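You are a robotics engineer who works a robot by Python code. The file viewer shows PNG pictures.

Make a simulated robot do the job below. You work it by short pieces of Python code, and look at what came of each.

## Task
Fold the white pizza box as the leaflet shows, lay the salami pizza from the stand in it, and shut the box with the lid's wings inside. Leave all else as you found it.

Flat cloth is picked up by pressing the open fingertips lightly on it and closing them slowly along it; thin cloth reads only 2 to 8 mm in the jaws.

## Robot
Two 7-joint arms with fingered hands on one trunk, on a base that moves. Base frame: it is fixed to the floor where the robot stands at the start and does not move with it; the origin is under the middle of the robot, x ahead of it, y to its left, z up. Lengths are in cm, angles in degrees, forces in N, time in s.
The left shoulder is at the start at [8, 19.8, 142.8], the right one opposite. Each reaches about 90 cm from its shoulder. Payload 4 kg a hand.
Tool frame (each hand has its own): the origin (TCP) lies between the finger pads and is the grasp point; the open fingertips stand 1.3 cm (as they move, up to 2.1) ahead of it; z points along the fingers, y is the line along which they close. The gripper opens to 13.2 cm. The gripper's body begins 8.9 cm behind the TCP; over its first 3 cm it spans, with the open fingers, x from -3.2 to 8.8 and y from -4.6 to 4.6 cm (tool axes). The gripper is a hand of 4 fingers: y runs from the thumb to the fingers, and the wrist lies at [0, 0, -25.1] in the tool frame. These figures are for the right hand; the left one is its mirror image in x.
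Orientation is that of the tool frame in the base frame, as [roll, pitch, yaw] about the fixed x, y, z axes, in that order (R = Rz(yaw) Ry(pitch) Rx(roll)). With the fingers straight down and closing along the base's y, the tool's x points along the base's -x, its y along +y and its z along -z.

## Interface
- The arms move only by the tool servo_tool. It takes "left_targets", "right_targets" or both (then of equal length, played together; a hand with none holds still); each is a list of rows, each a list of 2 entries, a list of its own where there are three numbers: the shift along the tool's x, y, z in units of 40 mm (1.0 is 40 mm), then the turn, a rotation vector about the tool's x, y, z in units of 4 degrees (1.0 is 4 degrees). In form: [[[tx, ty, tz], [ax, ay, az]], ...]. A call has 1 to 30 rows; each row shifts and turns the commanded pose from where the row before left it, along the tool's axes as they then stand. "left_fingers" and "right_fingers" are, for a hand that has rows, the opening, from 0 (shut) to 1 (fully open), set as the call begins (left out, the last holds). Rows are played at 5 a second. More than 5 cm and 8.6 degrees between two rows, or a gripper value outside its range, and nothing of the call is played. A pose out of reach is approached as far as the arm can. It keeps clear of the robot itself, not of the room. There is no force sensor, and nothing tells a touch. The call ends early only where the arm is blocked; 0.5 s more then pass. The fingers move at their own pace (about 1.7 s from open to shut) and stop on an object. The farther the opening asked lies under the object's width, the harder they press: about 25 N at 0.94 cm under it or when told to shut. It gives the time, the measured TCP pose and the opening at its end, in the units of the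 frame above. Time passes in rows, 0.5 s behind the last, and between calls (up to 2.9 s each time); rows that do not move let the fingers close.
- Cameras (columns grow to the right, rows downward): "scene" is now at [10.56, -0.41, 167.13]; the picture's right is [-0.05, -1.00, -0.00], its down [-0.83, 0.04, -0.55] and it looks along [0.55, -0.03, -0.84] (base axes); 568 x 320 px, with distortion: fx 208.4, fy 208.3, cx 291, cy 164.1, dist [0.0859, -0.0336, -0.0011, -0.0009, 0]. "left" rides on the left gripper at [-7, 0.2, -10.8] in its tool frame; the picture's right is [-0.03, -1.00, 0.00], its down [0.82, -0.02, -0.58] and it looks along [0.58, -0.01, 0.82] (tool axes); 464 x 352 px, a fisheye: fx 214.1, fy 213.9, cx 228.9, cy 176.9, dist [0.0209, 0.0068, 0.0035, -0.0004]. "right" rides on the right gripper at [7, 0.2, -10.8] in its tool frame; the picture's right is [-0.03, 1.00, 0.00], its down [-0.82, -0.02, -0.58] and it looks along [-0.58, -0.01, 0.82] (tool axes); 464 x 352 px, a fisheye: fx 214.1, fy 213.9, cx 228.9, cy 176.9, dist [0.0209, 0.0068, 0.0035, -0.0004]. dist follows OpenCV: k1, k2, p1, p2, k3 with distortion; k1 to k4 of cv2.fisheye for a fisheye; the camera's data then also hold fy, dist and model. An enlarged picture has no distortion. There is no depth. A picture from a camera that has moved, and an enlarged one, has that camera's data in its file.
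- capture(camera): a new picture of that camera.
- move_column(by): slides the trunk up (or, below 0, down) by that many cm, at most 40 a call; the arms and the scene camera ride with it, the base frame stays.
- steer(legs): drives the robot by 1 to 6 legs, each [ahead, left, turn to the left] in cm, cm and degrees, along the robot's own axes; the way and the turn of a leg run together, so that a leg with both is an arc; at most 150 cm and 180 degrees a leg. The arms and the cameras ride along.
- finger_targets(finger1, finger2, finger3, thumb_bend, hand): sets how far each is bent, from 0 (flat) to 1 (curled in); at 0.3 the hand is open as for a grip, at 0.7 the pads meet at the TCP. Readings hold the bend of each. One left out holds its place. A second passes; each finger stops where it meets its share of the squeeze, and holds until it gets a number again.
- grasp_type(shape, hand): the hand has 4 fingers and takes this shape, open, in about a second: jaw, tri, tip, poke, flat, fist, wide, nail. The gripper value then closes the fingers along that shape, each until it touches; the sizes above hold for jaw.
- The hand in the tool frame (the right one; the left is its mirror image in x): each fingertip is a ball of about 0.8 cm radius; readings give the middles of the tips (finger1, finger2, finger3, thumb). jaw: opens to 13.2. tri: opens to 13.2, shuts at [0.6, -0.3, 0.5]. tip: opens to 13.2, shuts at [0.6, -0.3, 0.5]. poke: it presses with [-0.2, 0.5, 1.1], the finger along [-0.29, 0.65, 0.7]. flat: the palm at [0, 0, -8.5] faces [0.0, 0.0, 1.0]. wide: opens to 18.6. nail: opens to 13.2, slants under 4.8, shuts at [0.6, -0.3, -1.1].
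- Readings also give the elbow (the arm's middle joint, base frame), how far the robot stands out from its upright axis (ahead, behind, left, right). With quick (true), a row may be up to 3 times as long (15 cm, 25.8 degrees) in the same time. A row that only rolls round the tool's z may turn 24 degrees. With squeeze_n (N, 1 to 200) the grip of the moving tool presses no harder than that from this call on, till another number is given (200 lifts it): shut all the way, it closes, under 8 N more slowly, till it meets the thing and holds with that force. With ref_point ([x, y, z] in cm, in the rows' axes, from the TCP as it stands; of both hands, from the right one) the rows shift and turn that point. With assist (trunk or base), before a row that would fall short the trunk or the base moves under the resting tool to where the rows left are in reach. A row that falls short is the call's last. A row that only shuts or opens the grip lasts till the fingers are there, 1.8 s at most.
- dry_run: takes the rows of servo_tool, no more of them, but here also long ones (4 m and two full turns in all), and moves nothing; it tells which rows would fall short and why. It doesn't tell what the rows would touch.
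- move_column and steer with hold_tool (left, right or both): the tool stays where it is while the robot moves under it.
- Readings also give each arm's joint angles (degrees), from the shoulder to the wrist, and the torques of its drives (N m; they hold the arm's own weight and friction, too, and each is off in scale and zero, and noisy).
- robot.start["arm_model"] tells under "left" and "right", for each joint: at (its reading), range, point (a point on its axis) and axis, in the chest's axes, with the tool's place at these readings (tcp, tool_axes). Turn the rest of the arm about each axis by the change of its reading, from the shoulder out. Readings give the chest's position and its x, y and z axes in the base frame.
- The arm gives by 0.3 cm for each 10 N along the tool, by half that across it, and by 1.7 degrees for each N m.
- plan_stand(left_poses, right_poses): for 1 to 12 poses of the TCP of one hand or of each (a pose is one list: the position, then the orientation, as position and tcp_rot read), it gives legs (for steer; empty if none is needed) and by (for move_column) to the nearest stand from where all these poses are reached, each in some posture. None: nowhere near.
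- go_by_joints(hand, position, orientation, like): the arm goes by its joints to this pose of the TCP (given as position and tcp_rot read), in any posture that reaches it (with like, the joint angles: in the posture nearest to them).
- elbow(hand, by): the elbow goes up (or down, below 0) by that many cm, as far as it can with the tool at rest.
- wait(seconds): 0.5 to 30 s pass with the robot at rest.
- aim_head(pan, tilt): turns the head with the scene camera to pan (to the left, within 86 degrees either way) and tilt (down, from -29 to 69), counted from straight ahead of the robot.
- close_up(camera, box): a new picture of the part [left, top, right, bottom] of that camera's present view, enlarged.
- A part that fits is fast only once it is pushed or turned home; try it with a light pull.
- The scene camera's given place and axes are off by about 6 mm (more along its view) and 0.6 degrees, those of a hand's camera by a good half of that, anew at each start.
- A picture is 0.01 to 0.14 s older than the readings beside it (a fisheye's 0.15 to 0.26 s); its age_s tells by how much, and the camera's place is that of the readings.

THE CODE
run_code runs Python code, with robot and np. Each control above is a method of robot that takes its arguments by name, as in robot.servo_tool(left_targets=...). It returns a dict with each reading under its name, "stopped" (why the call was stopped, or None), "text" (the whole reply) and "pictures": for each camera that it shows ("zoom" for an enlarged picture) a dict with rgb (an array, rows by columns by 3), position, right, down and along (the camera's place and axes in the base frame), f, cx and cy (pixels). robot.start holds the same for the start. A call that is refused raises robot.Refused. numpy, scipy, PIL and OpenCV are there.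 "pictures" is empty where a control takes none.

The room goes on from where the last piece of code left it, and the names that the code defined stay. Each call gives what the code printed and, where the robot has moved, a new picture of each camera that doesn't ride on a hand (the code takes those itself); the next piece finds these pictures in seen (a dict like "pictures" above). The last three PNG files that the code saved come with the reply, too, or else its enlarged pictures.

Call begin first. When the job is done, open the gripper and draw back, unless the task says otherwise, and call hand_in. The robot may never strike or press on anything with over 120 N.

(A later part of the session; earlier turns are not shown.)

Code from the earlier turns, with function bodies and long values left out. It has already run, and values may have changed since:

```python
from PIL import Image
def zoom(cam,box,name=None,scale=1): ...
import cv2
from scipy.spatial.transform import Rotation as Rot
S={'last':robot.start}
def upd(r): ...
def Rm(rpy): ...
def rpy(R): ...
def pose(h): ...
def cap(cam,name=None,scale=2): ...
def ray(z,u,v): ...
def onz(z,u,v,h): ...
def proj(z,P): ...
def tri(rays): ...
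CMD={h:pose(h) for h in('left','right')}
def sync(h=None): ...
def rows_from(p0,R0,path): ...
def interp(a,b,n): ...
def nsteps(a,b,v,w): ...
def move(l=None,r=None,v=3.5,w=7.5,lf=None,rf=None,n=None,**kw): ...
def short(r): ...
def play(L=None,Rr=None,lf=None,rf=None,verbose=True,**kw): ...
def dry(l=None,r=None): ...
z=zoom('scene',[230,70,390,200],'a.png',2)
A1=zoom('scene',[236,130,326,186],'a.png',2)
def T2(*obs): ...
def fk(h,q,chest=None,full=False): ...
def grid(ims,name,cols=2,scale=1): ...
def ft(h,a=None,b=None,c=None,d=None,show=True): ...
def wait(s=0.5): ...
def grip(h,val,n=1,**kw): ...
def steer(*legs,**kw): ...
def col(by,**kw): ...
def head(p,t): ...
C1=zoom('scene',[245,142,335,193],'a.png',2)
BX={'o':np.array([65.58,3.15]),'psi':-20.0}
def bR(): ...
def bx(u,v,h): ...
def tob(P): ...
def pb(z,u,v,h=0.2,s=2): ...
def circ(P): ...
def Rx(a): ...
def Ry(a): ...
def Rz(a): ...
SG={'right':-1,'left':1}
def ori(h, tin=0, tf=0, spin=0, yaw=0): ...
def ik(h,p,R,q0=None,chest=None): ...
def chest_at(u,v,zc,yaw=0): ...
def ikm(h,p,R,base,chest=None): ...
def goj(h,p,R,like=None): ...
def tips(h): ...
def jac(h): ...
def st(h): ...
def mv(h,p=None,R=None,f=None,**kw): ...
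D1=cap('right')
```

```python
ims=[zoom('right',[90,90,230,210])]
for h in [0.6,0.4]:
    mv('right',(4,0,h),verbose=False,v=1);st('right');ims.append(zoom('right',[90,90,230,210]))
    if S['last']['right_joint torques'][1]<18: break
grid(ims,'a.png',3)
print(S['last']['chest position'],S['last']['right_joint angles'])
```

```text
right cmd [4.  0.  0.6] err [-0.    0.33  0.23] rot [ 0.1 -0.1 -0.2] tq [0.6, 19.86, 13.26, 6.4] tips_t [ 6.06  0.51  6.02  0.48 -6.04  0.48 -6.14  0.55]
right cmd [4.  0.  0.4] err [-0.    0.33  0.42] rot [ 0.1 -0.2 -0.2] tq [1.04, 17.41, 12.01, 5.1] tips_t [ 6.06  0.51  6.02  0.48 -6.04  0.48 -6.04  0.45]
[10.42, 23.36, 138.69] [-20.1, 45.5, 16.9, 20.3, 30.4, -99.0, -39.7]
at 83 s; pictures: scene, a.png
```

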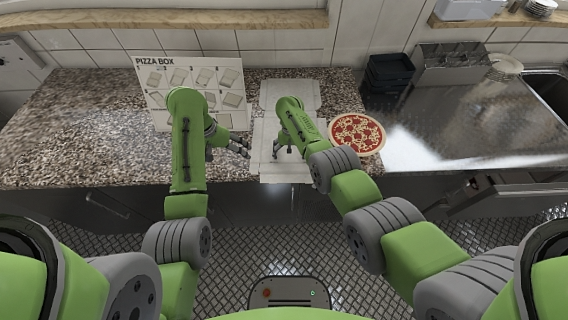

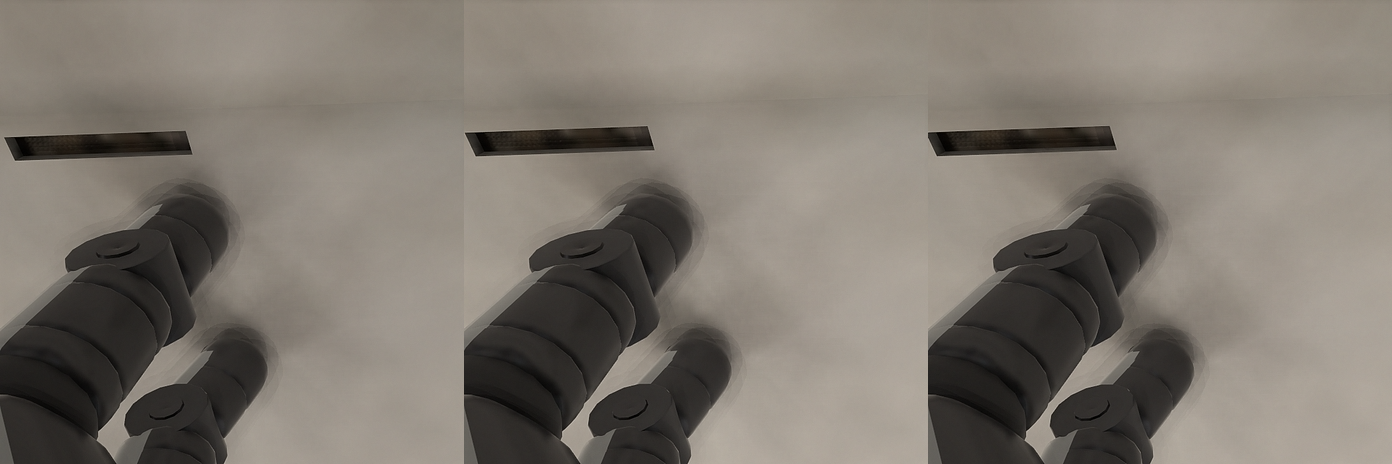

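```python
mv('right',(-2,0,0.45),v=0.8);st('right')
Z0=88.1
mv('right',(-2,0,4),v=1.5)
cap('right','a.png')
```

```text
right at [63.89  3.95 89.58] rpy [179.9   0.3 159.9] err [0.19 0.12 0.38] [-0.01 -0.32 -0.1 ] w 10.5 t 85.1
right cmd [-2.   -0.    0.45] err [0.14 0.17 0.38] rot [ 0.1 -0.3 -0.1] tq [0.65, 13.82, 12.61, 5.75] tips_t [ 6.06  0.51  6.07  0.46 -6.04  0.48 -6.    0.53]
right at [63.62  3.95 92.26] rpy [179.9   0.1 159.9] err [-0.08  0.12  0.16] [ 0.06 -0.13 -0.1 ] w 10.49 t 86.1
at 86 s; pictures: scene, a.png
```

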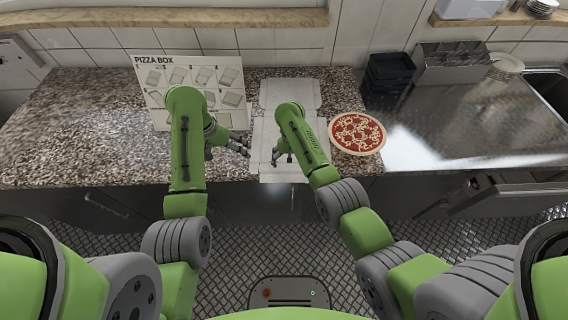

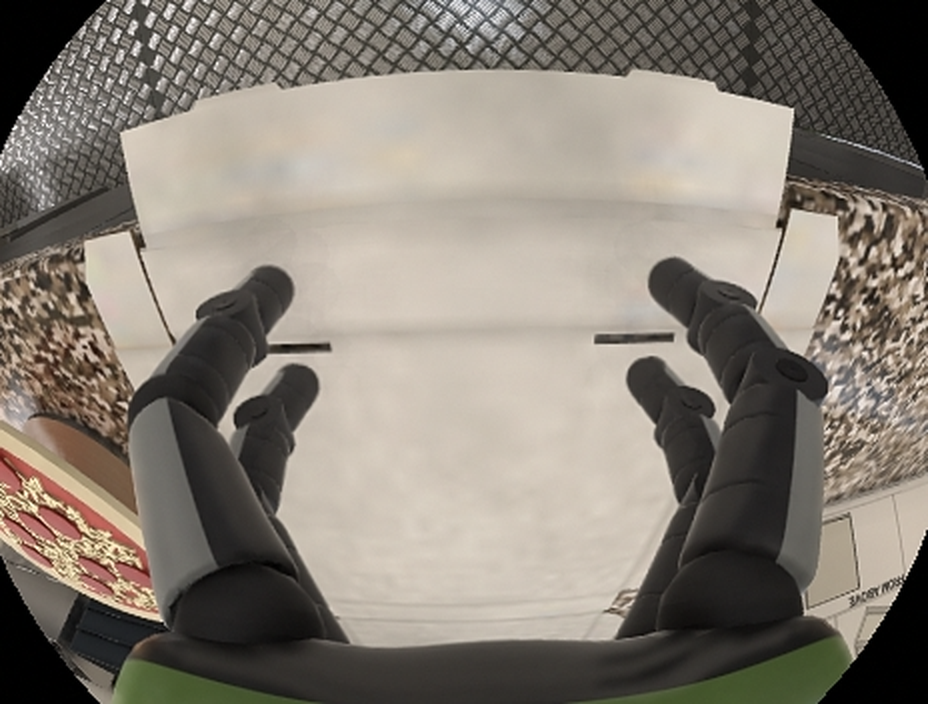

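```python
mv('right',(4,0,4),verbose=False)
ft('right',0.15,0.15,0.15,0.15);wait(0.5)
for h in [1.5,0.8,0.5,0.2]:
    mv('right',(4,0,h),verbose=False,v=1);st('right')
ims=[cap('right')]
mv('right',(1,0,0.2),v=0.6,verbose=False);st('right')
ims.append(cap('right'));grid(ims,'a.png',2,1.5)
```

```text
[0.14, 0.14, 0.15, 0.11] [[1.79, 8.89, -0.37], [-1.76, 9.0, -0.27], [-1.83, -8.96, -0.27], [1.81, -8.93, -0.28]]
right cmd [4.  0.  1.5] err [0.07 0.2  0.11] rot [ 0.1 -0.  -0.1] tq [0.54, 21.32, 15.26, 7.99] tips_t [ 8.89 -0.37  9.   -0.27 -8.96 -0.27 -8.93 -0.28]
right cmd [4.  0.  0.8] err [-0.05  0.06  0.14] rot [ 0.1 -0.  -0.1] tq [0.53, 21.27, 15.74, 8.29] tips_t [ 8.89 -0.37  9.   -0.27 -8.96 -0.27 -8.93 -0.28]
right cmd [4.  0.  0.5] err [0.06 0.16 0.17] rot [ 0.2 -0.1 -0.1] tq [1.04, 20.49, 15.13, 8.04] tips_t [ 8.89 -0.37  9.   -0.27 -8.91 -0.31 -8.93 -0.28]
right cmd [4.  0.  0.2] err [-0.08  0.28  0.29] rot [-0.  -0.2 -0.1] tq [1.03, 19.23, 13.01, 6.2] tips_t [ 8.89 -0.37  9.07 -0.43 -9.11 -0.25 -8.89 -0.33]
right cmd [ 1.  -0.   0.2] err [0.05 0.21 0.43] rot [-0.  -0.3 -0. ] tq [0.66, 16.95, 13.05, 6.27] tips_t [ 9.14 -0.28  9.42 -0.49 -9.02 -0.31 -8.89 -0.33]
at 95 s; pictures: scene, a.png
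```

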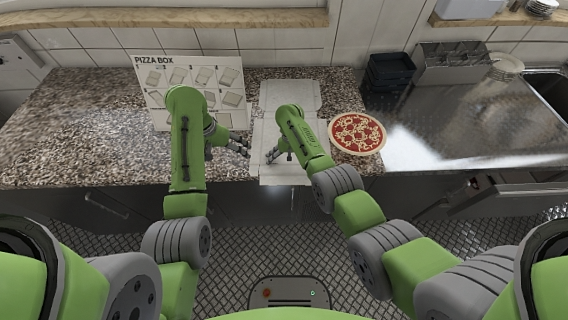

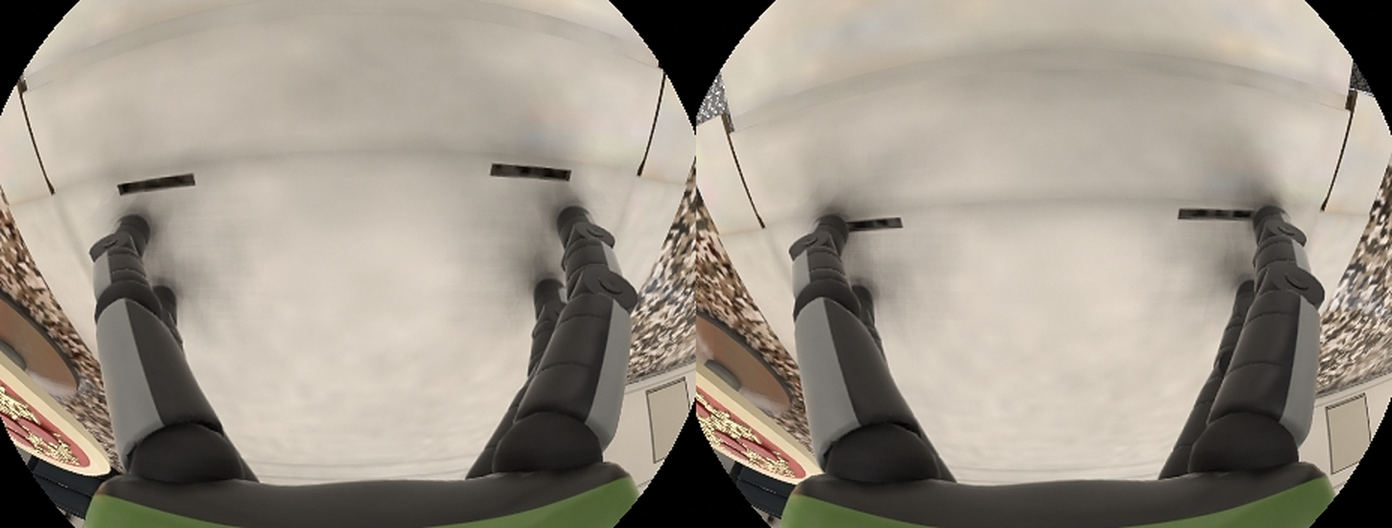

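```python
mv('right',(-2,0,0.1),v=0.6,verbose=False);st('right')
D=cap('right','a.png')
```

```text
right cmd [-2.  -0.   0.1] err [0.01 0.16 0.62] rot [-0.  -0.3 -0. ] tq [0.45, 15.44, 11.85, 5.41] tips_t [ 9.14 -0.28  9.49 -0.56 -9.02 -0.31 -8.89 -0.33]
at 96 s; pictures: scene, a.png
```

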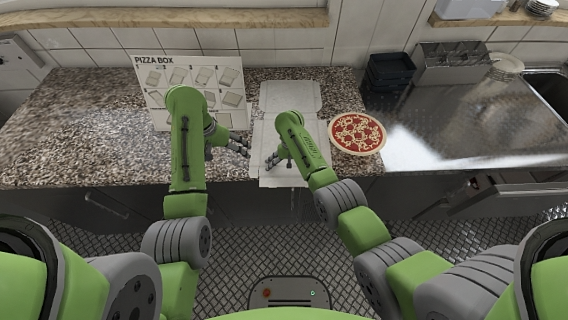

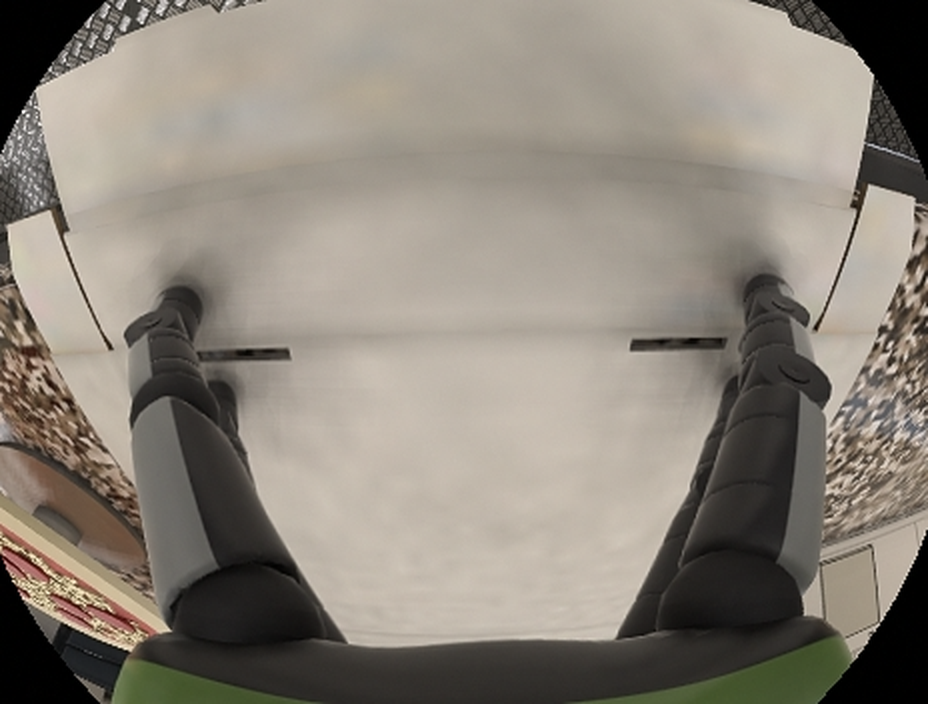

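```python
mv('right',(-2,-4,12),verbose=False)
upd(robot.grasp_type(shape='jaw',hand='right'))
for d in [59,70,80]:
  for zc in [138,128,118]:
    for sp in [90,-90]:
      s=f'{d} {zc} {sp}'
      for u in [-8.5,-19]:
        q,e=ikm('right',bx(u,-2,0.1),ori('right',0,85,sp),[0,-10,40,60,0,-60,0],chest=chest_at(-d,0,zc))
        s+=f' | {e:.1f} {np.round(q).astype(int)}'
      print(s)
E=zoom('scene',[245,150,335,201],'a.png',2)
```

```text
59 138 90 | 0.0 [-45 -18  17  69 -90 -55 -50] | 0.0 [-68 -30  22  74 -72 -80 -43]
59 138 -90 | 0.0 [-45 -23  28  61  59  55 -76] | 0.0 [-68 -34  30  67  62  81 -87]
59 128 90 | 0.0 [-45 -28  26  88 -73 -52 -75] | 0.0 [-68 -38  24  97 -65 -80 -62]
59 128 -90 | 0.0 [-45 -38  45  74  75  52 -96] | 0.0 [ -68  -38   24   97   70   80 -107]
59 118 90 | 0.0 [-45 -34  35 102 -57 -56 -97] | 0.0 [-68 -38  22 118 -56 -83 -81]
59 118 -90 | 0.0 [-45 -25  19 111 -54 -57  80] | 0.0 [-68 -37  20 119 -56 -83  99]
70 138 90 | 0.0 [ -32    1   10   57 -104  -41  -47] | 0.0 [-44 -17  16  69 -91 -54 -50]
70 138 -90 | 0.0 [-32  -3  20  49  52  42 -65] | 0.0 [-44 -22  28  60  59  54 -76]
70 128 90 | 0.0 [-32 -10  20  77 -76 -37 -83] | 0.0 [-44 -28  25  88 -73 -52 -76]
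70 128 -90 | 0.0 [-32 -22  48  55  75  37 -90] | 0.0 [-44 -38  47  72  74  51 -96]
70 118 90 | 0.0 [ -32  -18   34   86  -51  -42 -109] | 0.0 [-44 -33  35 101 -56 -55 -97]
70 118 -90 | 0.0 [-32 -10  19  97 -47 -44  67] | 0.0 [-44 -25  19 111 -53 -57  79]
80 138 90 | 0.0 [ -25   28   -2   31 -124  -42  -26] | 0.0 [ -32    0   10   58 -103  -41  -47]
80 138 -90 | 0.0 [-25  28   0  29  34  42 -47] | 0.0 [-32  -4  21  49  52  42 -66]
80 128 90 | 0.0 [-25  10  11  62 -84 -28 -79] | 0.0 [-32 -11  21  78 -76 -37 -83]
80 128 -90 | 0.0 [-25   1  36  41  70  29 -81] | 0.0 [-32 -23  48  56  75  37 -90]
80 118 90 | 0.0 [ -25    1   29   70  -51  -33 -113] | 0.0 [ -32  -19   35   87  -51  -43 -109]
80 118 -90 | 0.0 [-25   8  15  80 -47 -35  63] | 0.0 [-32 -11  19  98 -48 -44  67]
at 99 s; pictures: scene, a.png
```

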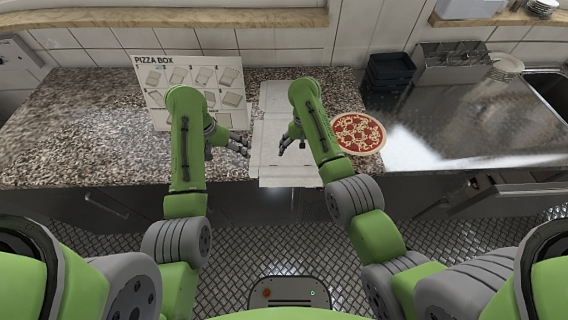

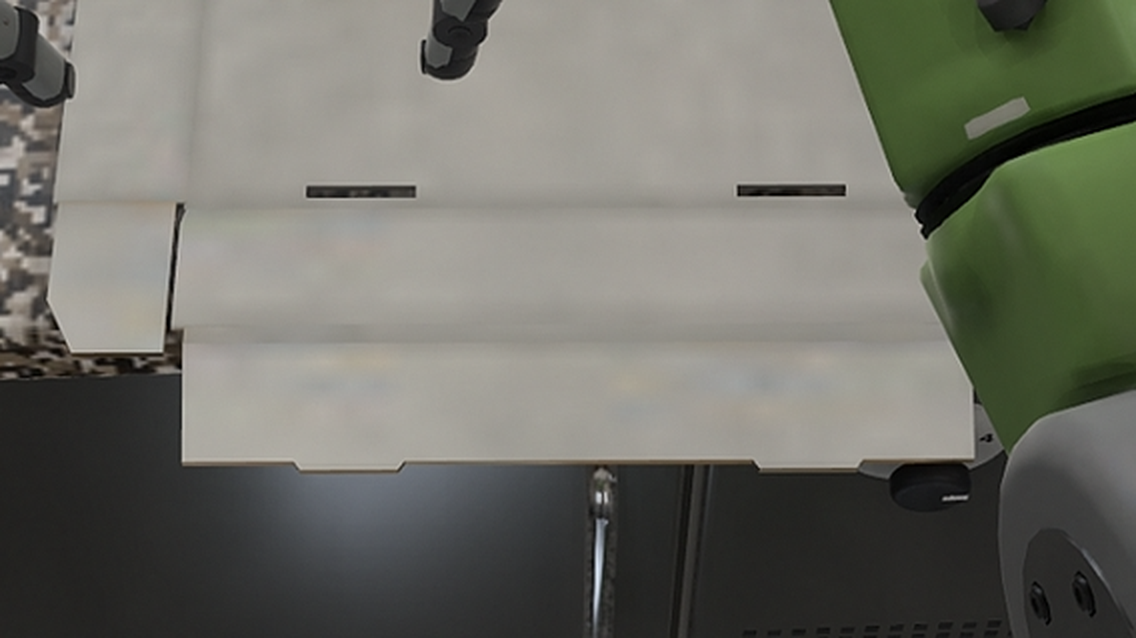

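```python
for k,a,b in [('knob',(z,531,591,2),(E,930,487,2)),('handle',(A1,515,605,2),(E,602,492,2)),('flapL',(A1,147,441,2),(C1,202,577,2))]:
    P,e=T2(a,b);print(k,tob(P),e)
for k,(Z,u,v,h) in dict(flapL=(E,183,462,.2),flapR=(E,974,458,.2),FL=(E,180,205,.2),slotLa=(E,306,186,.2),slotRb=(E,845,195,.2),edge=(E,5,358,0),edgeC=(C1,1000,487,0),edgeC2=(C1,20,525,0),edgeD=(D,900,213,0)).items(): print(k,pb(Z,u,v,h))
print([ (k,pb(D,u,v)) for k,u,v in [('FL',815,331),('FR',112,350),('slotL',726,349),('slotLi',631,340),('slotRi',289,348)]])
```

```text
knob [ -3.96 -13.53 -16.29] [0.0002187658760861791, 0.00021876587608304056]
handle [ -6.34  -0.87 -11.46] [0.12459049849181976, 0.12459049849181242]
flapL [-9.37 12.55  0.48] [0.07119292988536646, 0.07119292988535411]
flapL [-11.06  12.51   0.2 ]
flapR [-11.   -12.51   0.2 ]
FL [-1.45 13.37  0.2 ]
slotLa [-0.71  9.17  0.2 ]
slotRb [-1.13 -9.01  0.2 ]
edge [-7.18 18.62  0.  ]
edgeC [ -5.72 -14.63   0.  ]
edgeC2 [-7.06 19.    0.  ]
edgeD [-7.1  17.05  0.  ]
[('FL', array([-1.91, 14.21,  0.2 ])), ('FR', array([ -1.73, -13.48,   0.2 ])), ('slotL', array([-1.14,  9.94,  0.2 ])), ('slotLi', array([-1.59,  5.98,  0.2 ])), ('slotRi', array([-1.56, -5.28,  0.2 ]))]
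at 99 s; pictures: none, as the robot has not moved
```

```python
def mark(z,P,name=None,scale=2,rad=None,lines=None,col=(255,0,0)):
    im=cv2.resize(np.ascontiguousarray(z['rgb']),None,fx=scale,fy=scale,interpolation=cv2.INTER_CUBIC)
    def px(Q): 
        return (proj(z,[bx(*q) for q in Q])+0.5)*scale-0.5
    if P is not None and len(P):
        for q,p in zip(P,px(P)):
            rr=3 if rad is None else int(rad*z['f']*scale/np.linalg.norm(bx(*q)-z['position']))
            if np.all(np.abs(p)<1e4): cv2.circle(im,(int(p[0]),int(p[1])),rr,col,1,cv2.LINE_AA)
    for L in lines or []:
        L=np.array(L,float);Q=np.concatenate([np.linspace(a,b,8) for a,b in zip(L[:-1],L[1:])])
        cv2.polylines(im,[np.clip(px(Q),-1e4,1e4).astype(np.int32)],False,(0,255,0),1,cv2.LINE_AA)
    if name: Image.fromarray(im).save(name)
    return im
def zat(cam,P,w,zc=None):
    # enlarged picture round a box-frame point; w = half width in camera px
    zc=zc or cap(cam); u,v=proj(zc,bx(*P))[0]; H_,W_=zc['rgb'].shape[:2]; hh=w*H_/W_
    u=np.clip(u,w,W_-w);v=np.clip(v,hh,H_-hh)
    return zoom(cam,[round(u-w),round(v-hh),round(u+w),round(v+hh)])
steer([-13,0,0])
path=[(bx(-20,-3,14),ori('right',0,45,45)),(bx(-18,0,10),ori('right',0,85,90))]
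print(dry(r=path))
for p in path:
    move(r=p,rf=0.4)
    if not S['ok']: break
print(S['last']['right_joint angles'])
```

```text
base [-2.09, 28.04, -20.3] None []
every row is in reach
right fingertips at the last pose, as now bent (base frame): [[48.0, 7.6, 90.7], [49.3, 11.0, 90.7], [50.5, 10.5, 105.5], [49.2, 7.1, 105.5]]
right at [ 45.88   7.14 102.27] rpy [-144.8   30.  -145.3] err [ 0.12 -0.03  0.17] [ 0.05  0.03 -0.  ] w 5.19 t 103.1
right at [48.73  9.31 98.03] rpy [ -95.    -0.1 -110.1] err [ 0.06  0.   -0.07] [-0.09  0.03 -0.1 ] w 5.24 t 105.2
[-43.7, -22.6, 27.4, 80.8, -74.3, -50.4, -75.4]
at 105 s; pictures: scene
```

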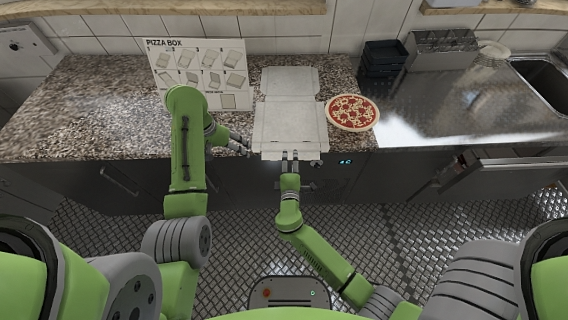

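```python
mv('right',(-15,0,0.1),ori('right',0,90,90))
F1=zat('scene',(-12,0,0),35)
mark(F1,tips('right'),'a.png',rad=0.8)
F2=cap('right');mark(F2,tips('right'),'b.png',rad=0.8)
print(tips('right'))
```

```text
right at [51.53  8.34 88.3 ] rpy [ -90.1   -0.2 -110.2] err [0.05 0.06 0.1 ] [-0.15  0.16 -0.2 ] w 5.24 t 106.3
[[-14.44  -1.79  -3.18]
 [-14.46   1.91  -3.24]
 [-14.46   1.87   3.58]
 [-14.49  -1.73   3.6 ]]
at 106 s; pictures: scene, a.png, b.png
```

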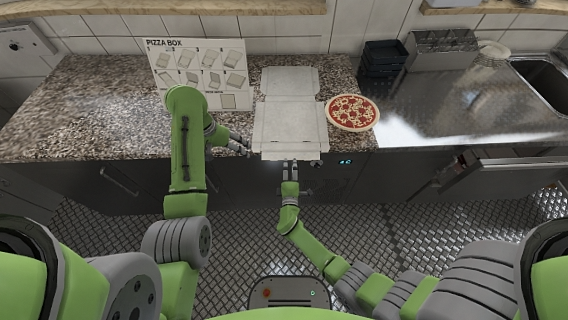

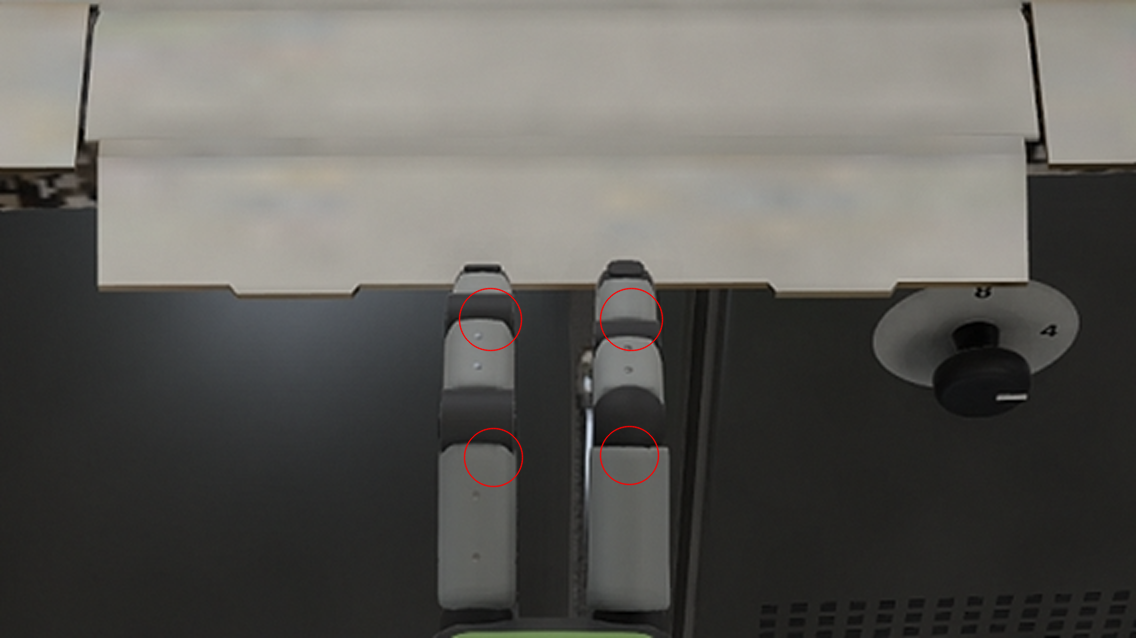

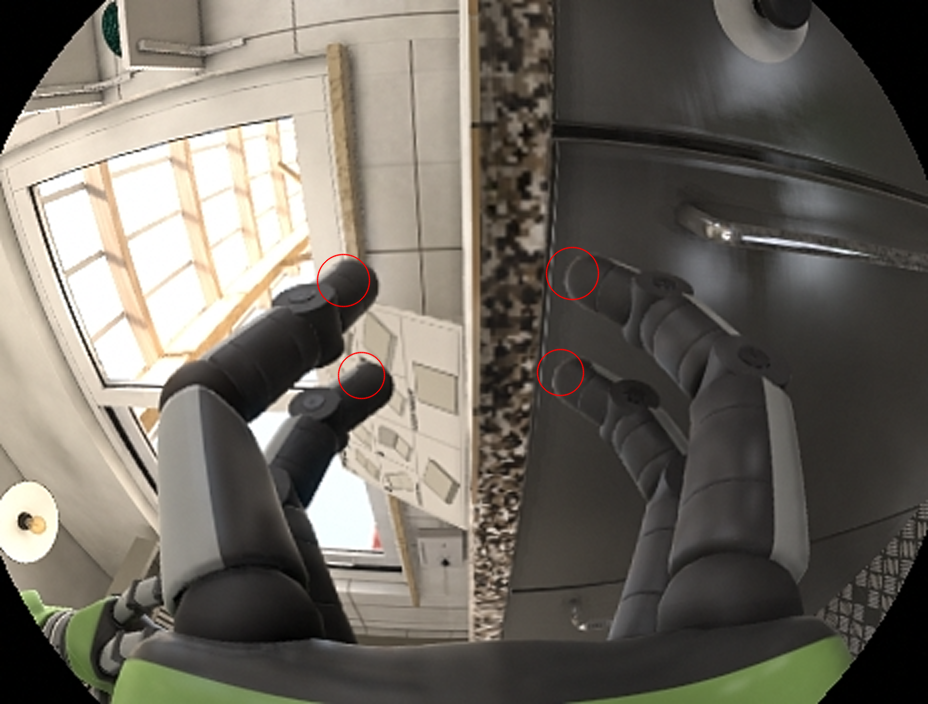

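```python
CAL={'scene':dict(rot=[0.002,0.0077],pos=[0,0,0]),'right':dict(rot=[-0.004,0],pos=[-0.18,0,0.3]),'left':dict(rot=[0,0],pos=[0,0,0])}
def fixcam(z,cam):
    z=dict(z);c=CAL[cam];r,d,a=[np.array(z[k],float) for k in('right','down','along')]
    z['position']=np.array(z['position'],float)+c['pos'][0]*r+c['pos'][1]*d+c['pos'][2]*a
    e,dl=c['rot'];z['along']=a+e*r+dl*d;z['right']=r-e*a;z['down']=d-dl*a
    return z
_cap,_zoom=cap,zoom
def cap(cam,name=None,scale=2): return fixcam(_cap(cam,name,scale),cam)
def zoom(cam,box,name=None,scale=1): return fixcam(_zoom(cam,box,name,scale),cam)
mv('right',(-9.9,0,0.05),v=2)
grip('right',0,squeeze_n=15)
mv('right',(-19.9,0,0.15),v=1.2)
F1=zat('scene',(-2,0,0),60)
mark(F1,tips('right'),'a.png',rad=0.8)
F2=cap('right');mark(F2,tips('right'),'b.png',rad=0.8)
```

```text
right at [56.34  6.53 88.12] rpy [ -90.2   -0.2 -110.2] err [ 0.06 -0.01 -0.03] [-0.12  0.26 -0.2 ] w 5.24 t 107.4
right w 0.0 [0.71, 0.71, 0.7, 0.7] [[1.74, 0.62, 0.7], [-1.83, 0.66, 0.56], [-1.79, -0.78, 0.56], [1.82, -0.85, 0.48]]
right at [47.05  9.74 88.14] rpy [ -90.3   -0.2 -110.2] err [ 0.17 -0.22 -0.11] [-0.08  0.35 -0.2 ] w 0.0 t 111.9
at 112 s; pictures: scene, a.png, b.png
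```

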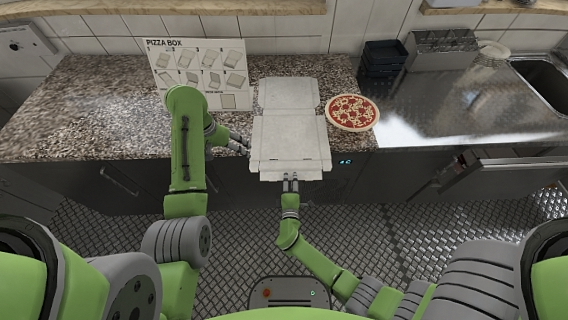

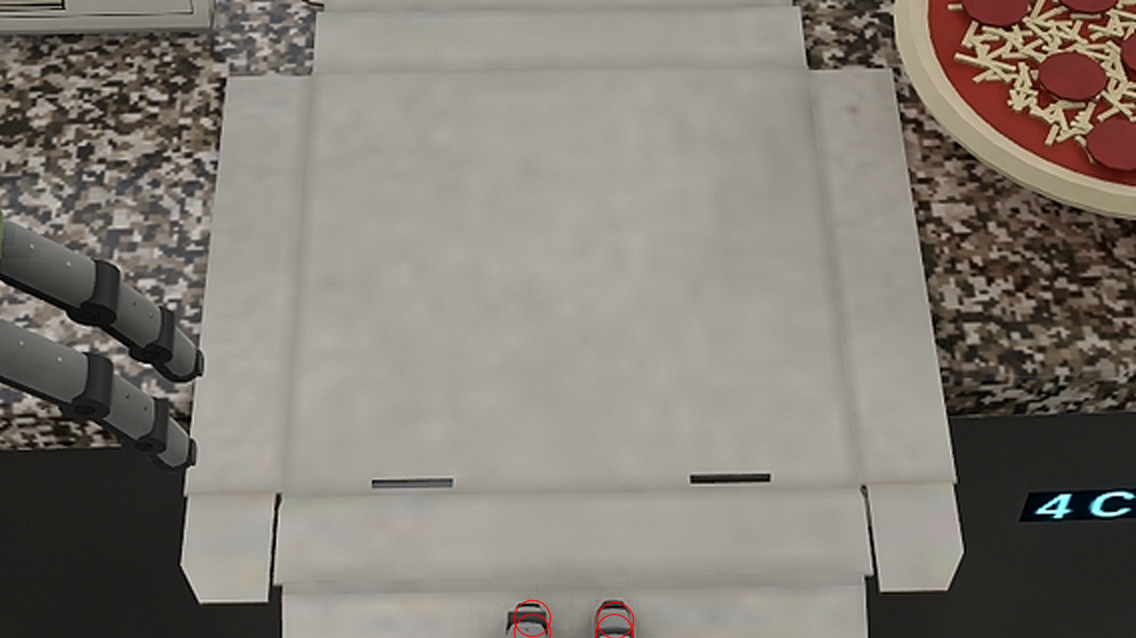

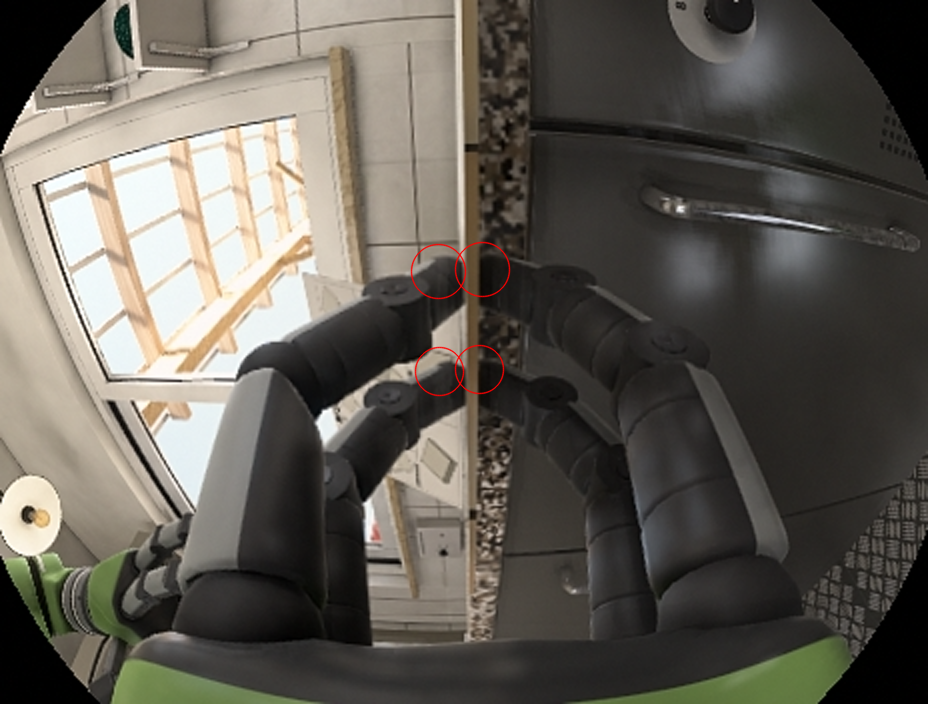

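```python
mv('right',(-21.4,0,0.15),v=1)
grip('right',0.35)
mv('right',(-27,0,0.15),v=2)
F1=zat('scene',(-3,0,0),66);mark(F1,None,'a.png')
F2=cap('right','b.png')
```

```text
right at [45.58 10.43 88.19] rpy [ -90.3   -0.2 -110.2] err [ 0.11 -0.04 -0.06] [-0.08  0.35 -0.2 ] w 0.0 t 112.8
right w 4.68 [0.56, 0.56, 0.56, 0.56] [[1.75, 3.14, 0.49], [-1.86, 3.12, 0.52], [-1.78, -3.09, 0.47], [1.85, -3.15, 0.5]]
right at [40.33 12.32 88.36] rpy [ -90.3   -0.1 -110.2] err [ 0.12 -0.06  0.11] [ 0.01  0.32 -0.2 ] w 4.69 t 115.3
at 115 s; pictures: scene, a.png, b.png
```

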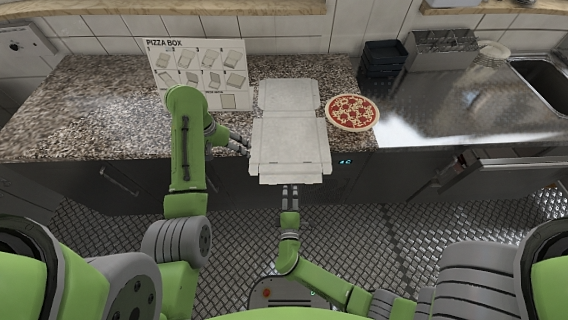

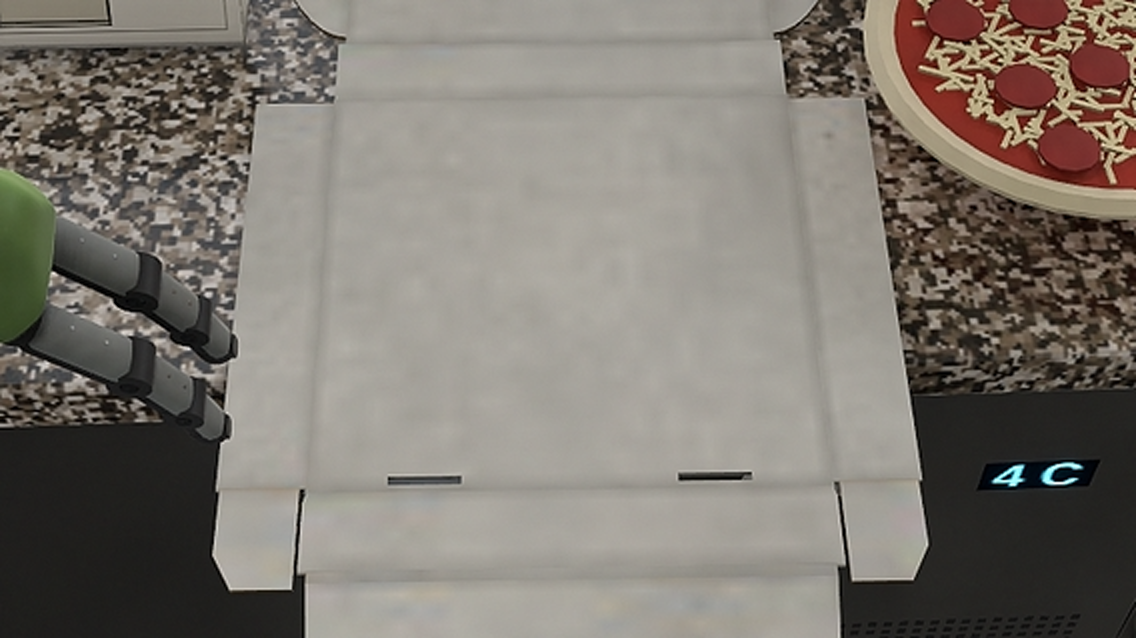

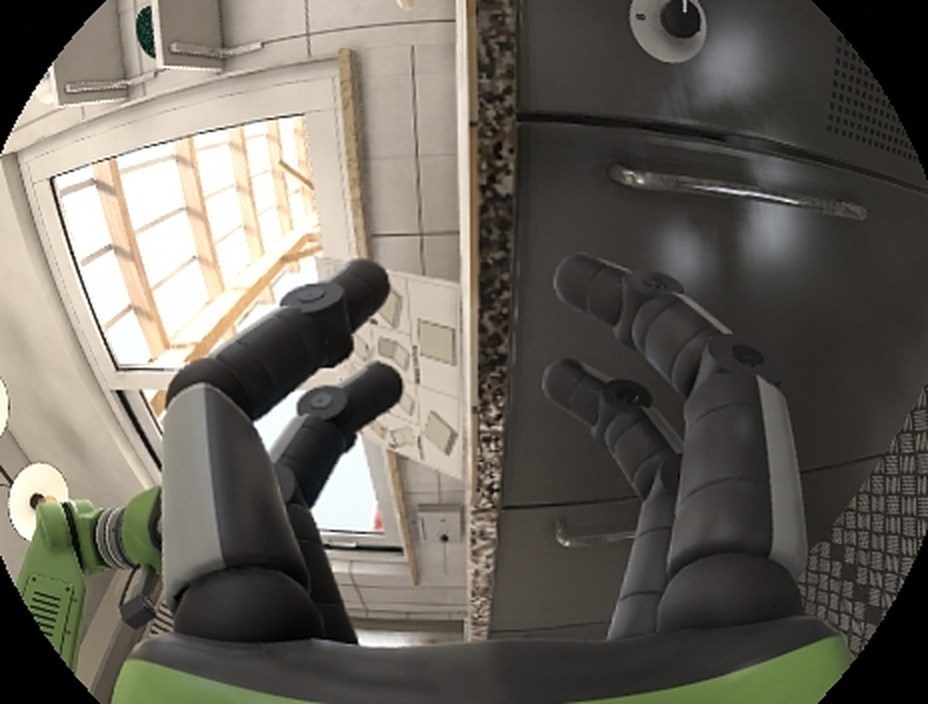

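```python
Z0=88.15
def fitbox(obs,setit=True):
    # obs: (picture,u,v,(bu,bv,bh)); pixel coordinates at scale 2
    A=np.array([onz(z,(u+0.5)/2-0.5,(v+0.5)/2-0.5,Z0+b[2])[:2] for z,u,v,b in obs]);B=np.array([b[:2] for *_,b in obs],float)
    a=A-A.mean(0);b=B-B.mean(0);th=np.arctan2((b[:,0]*a[:,1]-b[:,1]*a[:,0]).sum(),(a*b).sum())
    R=Rz(np.degrees(th))[:2,:2];o=A.mean(0)-R@B.mean(0)
    print('was',BX,'now',o,np.degrees(th),'res',((A-o)@R-B).round(2).tolist())
    if setit: BX['o']=o;BX['psi']=float(np.degrees(th))
fitbox([(F1,216,490,(0.1,17.4,.2)),(F1,921,479,(0.1,-17.4,.2)),(F1,257,104,(26.4,17.4,.2)),(F1,864,98,(26.4,-17.4,.2))])
for k,(u,v,h) in dict(FL=(302,490,.2),FR=(837,483,.2),eL=(200,388,0),eR=(930,364,0),leaf=(243,43,0),earL=(230,589,.2),ridge=(299,573,.2)).items(): print(k,pb(F1,u,v,h))
mv('right',(-13,-2,12),v=3)
mv('right',(0,-3,12),ori('right',0,20,90),f=0)
print(S['last']['right_joint angles'])
steer([11,0,0])
print(tob(S['last']['chest position']),tob(CMD['left'][0]),tob(CMD['right'][0]))
```

```text
was {'o': array([65.58,  3.15]), 'psi': -20.0} now [52.67  7.89] -19.308940935278777 res [[0.05, 0.02], [0.09, -0.07], [-0.01, 0.03], [-0.12, 0.01]]
FL [ 0.04 13.15  0.2 ]
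FR [ -0.01 -13.3    0.2 ]
eL [ 6.49 18.82  0.  ]
eR [  7.37 -18.87   0.  ]
leaf [31.51 18.65  0.  ]
earL [-5.5  16.23  0.2 ]
ridge [-4.68 13.    0.2 ]
right at [ 39.84  10.14 100.27] rpy [ -90.2   -0.2 -110.2] err [ 0.1  -0.16  0.12] [-0.12  0.26 -0.2 ] w 4.69 t 116.8
right at [ 51.58   5.04 100.33] rpy [-160.     0.1 -109.5] err [-0.1  -0.02  0.18] [ 0.09 -0.03 -0.19] w 0.0 t 119.3
[-21.9, -3.3, 60.5, 55.9, 31.5, -115.5, -122.1]
base [8.73, 24.45, -20.3] None []
[-46.54   0.64  50.11] [ 6.25 21.88 15.61] [11.19 -3.16 12.13]
at 121 s; pictures: scene
```

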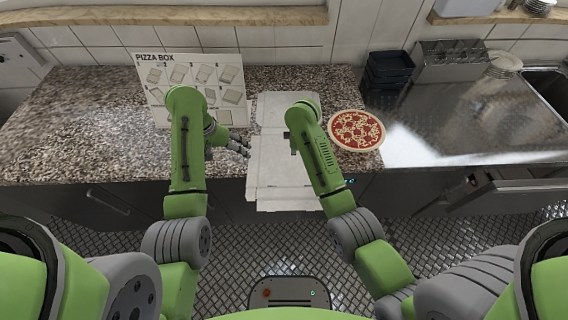

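```python
def at(P,R,tp): return (bx(*P)-R@np.array(tp,float),R)
def go(h,t,f=None,**kw): return move(l=t,lf=f,**kw) if h=='left' else move(r=t,rf=f,**kw)
def pl(h,path,f=None,**kw): return play(path,None,lf=f,**kw) if h=='left' else play(None,path,rf=f,**kw)
RH=ori('right',0,12,90)
mv('right',(15,3,4),RH)
for hh in [1.6,1.2,0.9,0.7]:
    mv('right',(15,3,hh),verbose=False,v=1);st('right')
RL=ori('left',25,0,0);TP=(0,-3.8,0.5)
go('left',at((2.2,20,5),RL,TP),f=0.45)
go('left',at((2.2,20,-1.2),RL,TP),v=2)
print(tips('left'),S['last']['left_joint angles'])
G=cap('left');mark(G,tips('left'),'a.png',rad=0.8,lines=[[(0,17.4,.2),(26.4,17.4,.2)],[(0,13.15,.2),(26.4,13.15,.2)],[(0,17.4,.2),(0,-17.4,.2)]])
F1=zat('scene',(4,10,0),50);mark(F1,tips('left'),'b.png',rad=0.8)
```

```text
right at [67.91  5.5  92.3 ] rpy [-168.1   -0.3 -109.1] err [ 0.09 -0.26  0.15] [-0.25  0.19  0.21] w 0.0 t 123.2
right cmd [15.   3.   1.6] err [-0.    0.05  0.12] rot [-0.2   0.2   0.21] tq [0.66, 18.52, 14.6, 8.34] tips_t [ 0.42  0.5   0.55  0.57 -0.5   0.61 -0.61  0.55]
right cmd [15.   3.   1.2] err [0.   0.06 0.48] rot [ 0.   -0.2   0.31] tq [1.28, 16.04, 11.56, 5.98] tips_t [ 0.42  0.5   0.55  0.57 -0.5   0.61 -0.61  0.55]
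right cmd [15.   3.   0.9] err [ 0.08 -0.03  0.77] rot [ 0.   -0.3   0.21] tq [1.1, 14.41, 10.17, 4.36] tips_t [ 0.42  0.5   0.55  0.57 -0.5   0.61 -0.61  0.55]
right cmd [15.   3.   0.7] err [ 0.08 -0.02  0.94] rot [ 0.   -0.3   0.21] tq [1.51, 12.6, 8.77, 3.3] tips_t [ 0.42  0.5   0.55  0.57 -0.5   0.61 -0.61  0.55]
left at [60.28 22.91 95.19] rpy [154.8   0.  -19.5] err [-0.01 -0.08 -0.02] [-0.19  0.07 -0.19] w 5.94 t 127.7
left at [60.41 22.95 89.09] rpy [154.8   0.  -19.5] err [ 0.12 -0.04  0.08] [-0.19  0.07 -0.19] w 5.94 t 129.0
[[ 0.45 13.15  2.07]
 [ 4.09 13.18  2.08]
 [ 4.13 19.95 -1.12]
 [ 0.59 19.97 -1.14]] [10.8, -15.7, 70.0, 37.2, 64.4, -117.5, -58.9]
at 129 s; pictures: scene, a.png, b.png
```

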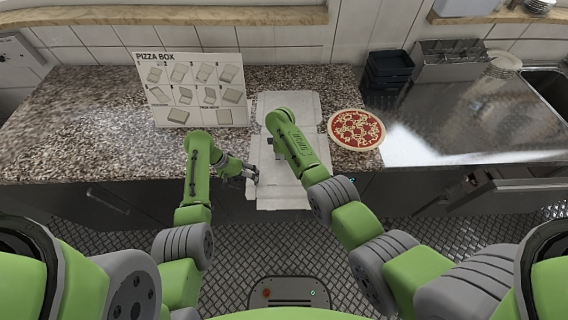

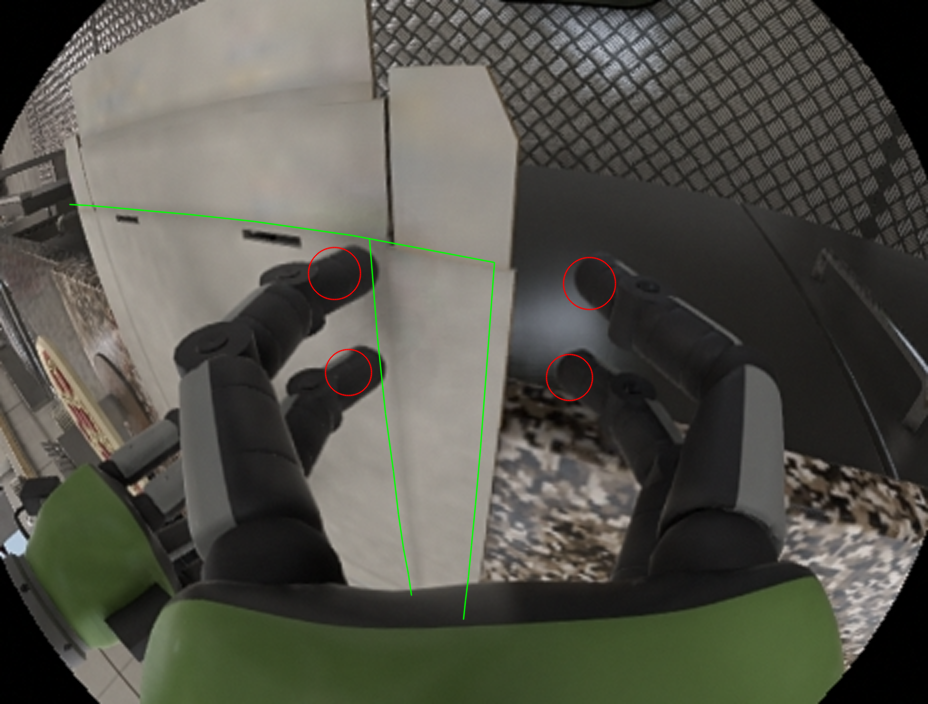

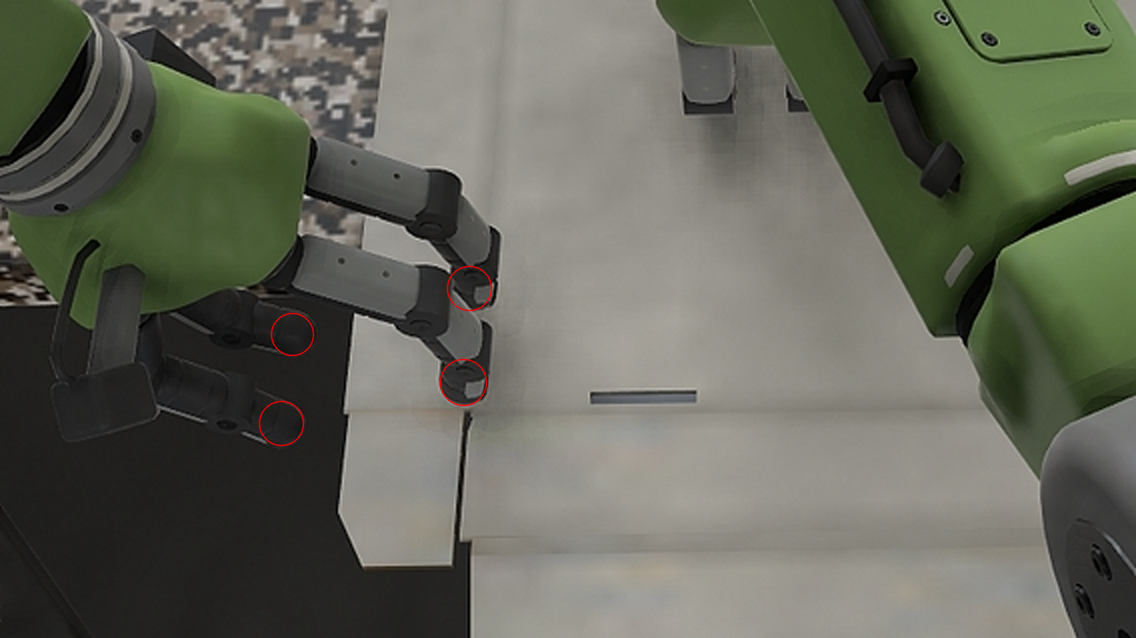

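```python
CAL['left']=dict(rot=[-0.015,0],pos=[-0.25,0,0])
def wallarc(h,th0,th1,R,TP,u=2.2,r=3.1,step=7):
    s=SG[h];out=[]
    for th in np.linspace(th0,th1,int(abs(th1-th0)/step)+2)[1:]:
        t=np.radians(th);out.append(at((u,s*(13.15+r*np.cos(t)+0.8*np.sin(t)),0.15+r*np.sin(t)-0.8*np.cos(t)),R,TP))
    return out
go('left',at((2.2,16.1,-1.2),RL,TP),v=1)
pl('left',wallarc('left',-10,50,RL,TP));st('right')
ims=[cap('left')]
pl('left',wallarc('left',50,110,RL,TP));st('right')
ims.append(cap('left'))
grid(ims,'a.png',2,1.5)
F1=zat('scene',(8,6,0),60);mark(F1,tips('left'),'b.png',rad=0.8)
```

```text
left at [59.11 19.4  89.  ] rpy [155.    0.1 -19.4] err [ 0.11  0.09 -0.01] [ 0.03  0.09 -0.09] w 6.19 t 130.3
left at [58.92 19.01 92.42] rpy [154.8   0.1 -19.6] err [0.03 0.03 0.2 ] [-0.16  0.16 -0.29] w 5.17 t 132.8
right cmd [15.   3.   0.7] err [ 0.27 -0.03  1.04] rot [ 0.1  -0.7   0.21] tq [-1.3, 9.11, 5.01, 0.56] tips_t [ 0.23  0.47  0.41  0.36 -0.6   0.62 -0.61  0.55]
left at [58.21 16.52 93.78] rpy [155.4   0.1 -19.1] err [0.29 0.29 0.23] [ 0.41 -0.04  0.21] w 5.42 t 134.9
right cmd [15.   3.   0.7] err [ 0.25 -0.13  0.78] rot [-0.1  -0.6   0.21] tq [-2.41, 11.79, 7.89, 3.04] tips_t [ 0.31  0.56  0.41  0.36 -0.6   0.62 -0.61  0.55]
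at 135 s; pictures: scene, a.png, b.png
```

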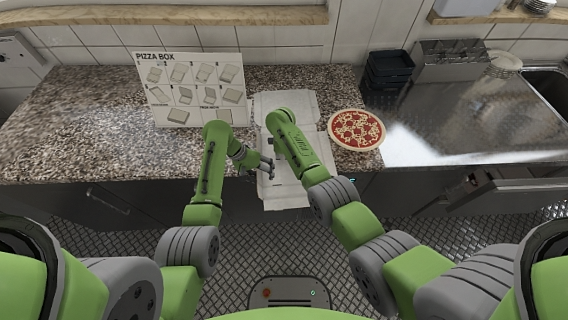

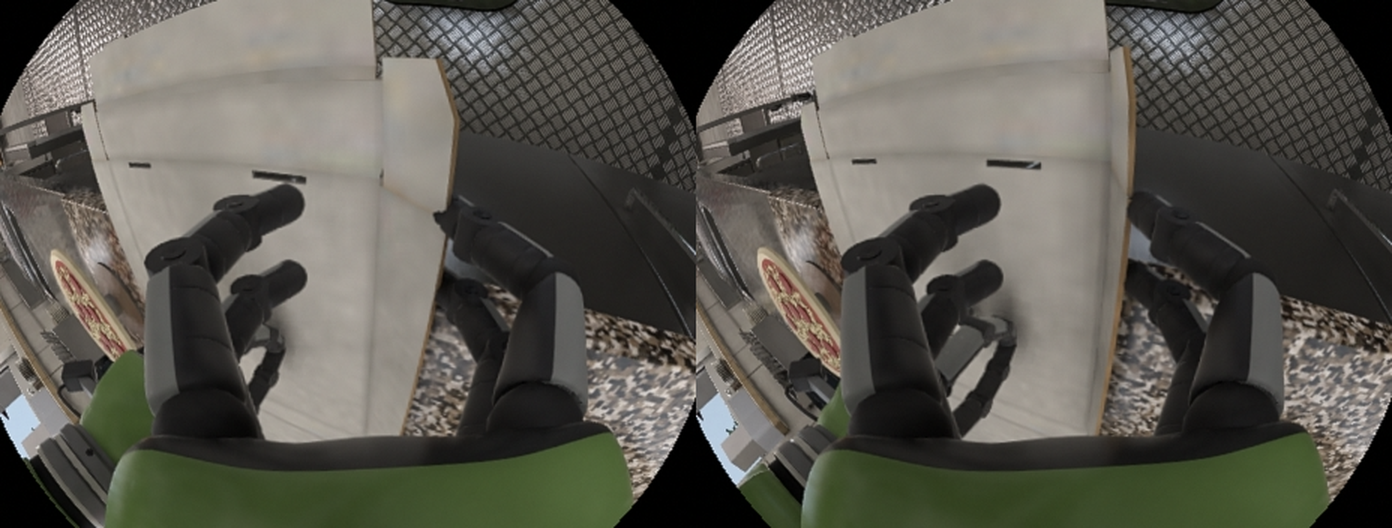

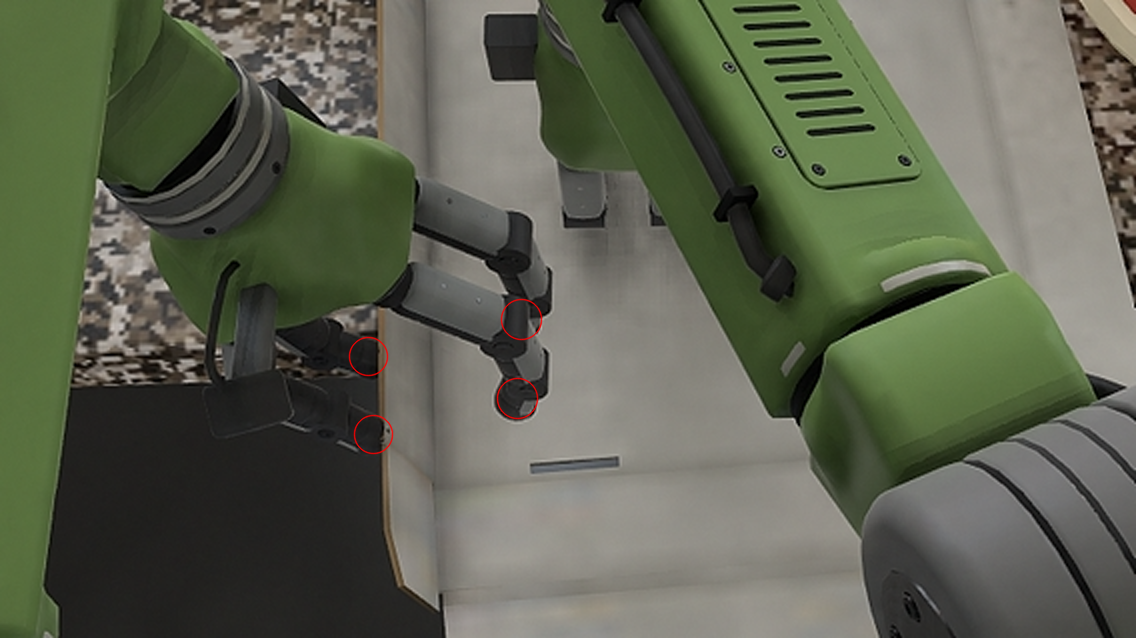

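```python
go('left',at((2.2,17,4.5),RL,TP),v=1)
go('left',at((2.2,22,9),RL,TP),v=2)
mv('right',(10,-8,10),v=2)
F1=zat('scene',(8,4,0),66);mark(F1,None,'b.png')
G=cap('left','a.png')
```

```text
left at [59.08 20.1  94.98] rpy [155.2  -0.1 -19.4] err [-0.22 -0.06  0.27] [ 0.16 -0.16 -0.09] w 5.93 t 136.3
left at [61.01 24.8  99.32] rpy [155.2  -0.1 -19.4] err [ 0.06 -0.08  0.11] [ 0.16 -0.16 -0.09] w 5.96 t 137.9
right at [59.46 -3.03 98.25] rpy [-168.    -0.1 -109.1] err [-0.   -0.06  0.1 ] [-0.09  0.03  0.21] w 0.0 t 140.1
at 140 s; pictures: scene, b.png, a.png
```

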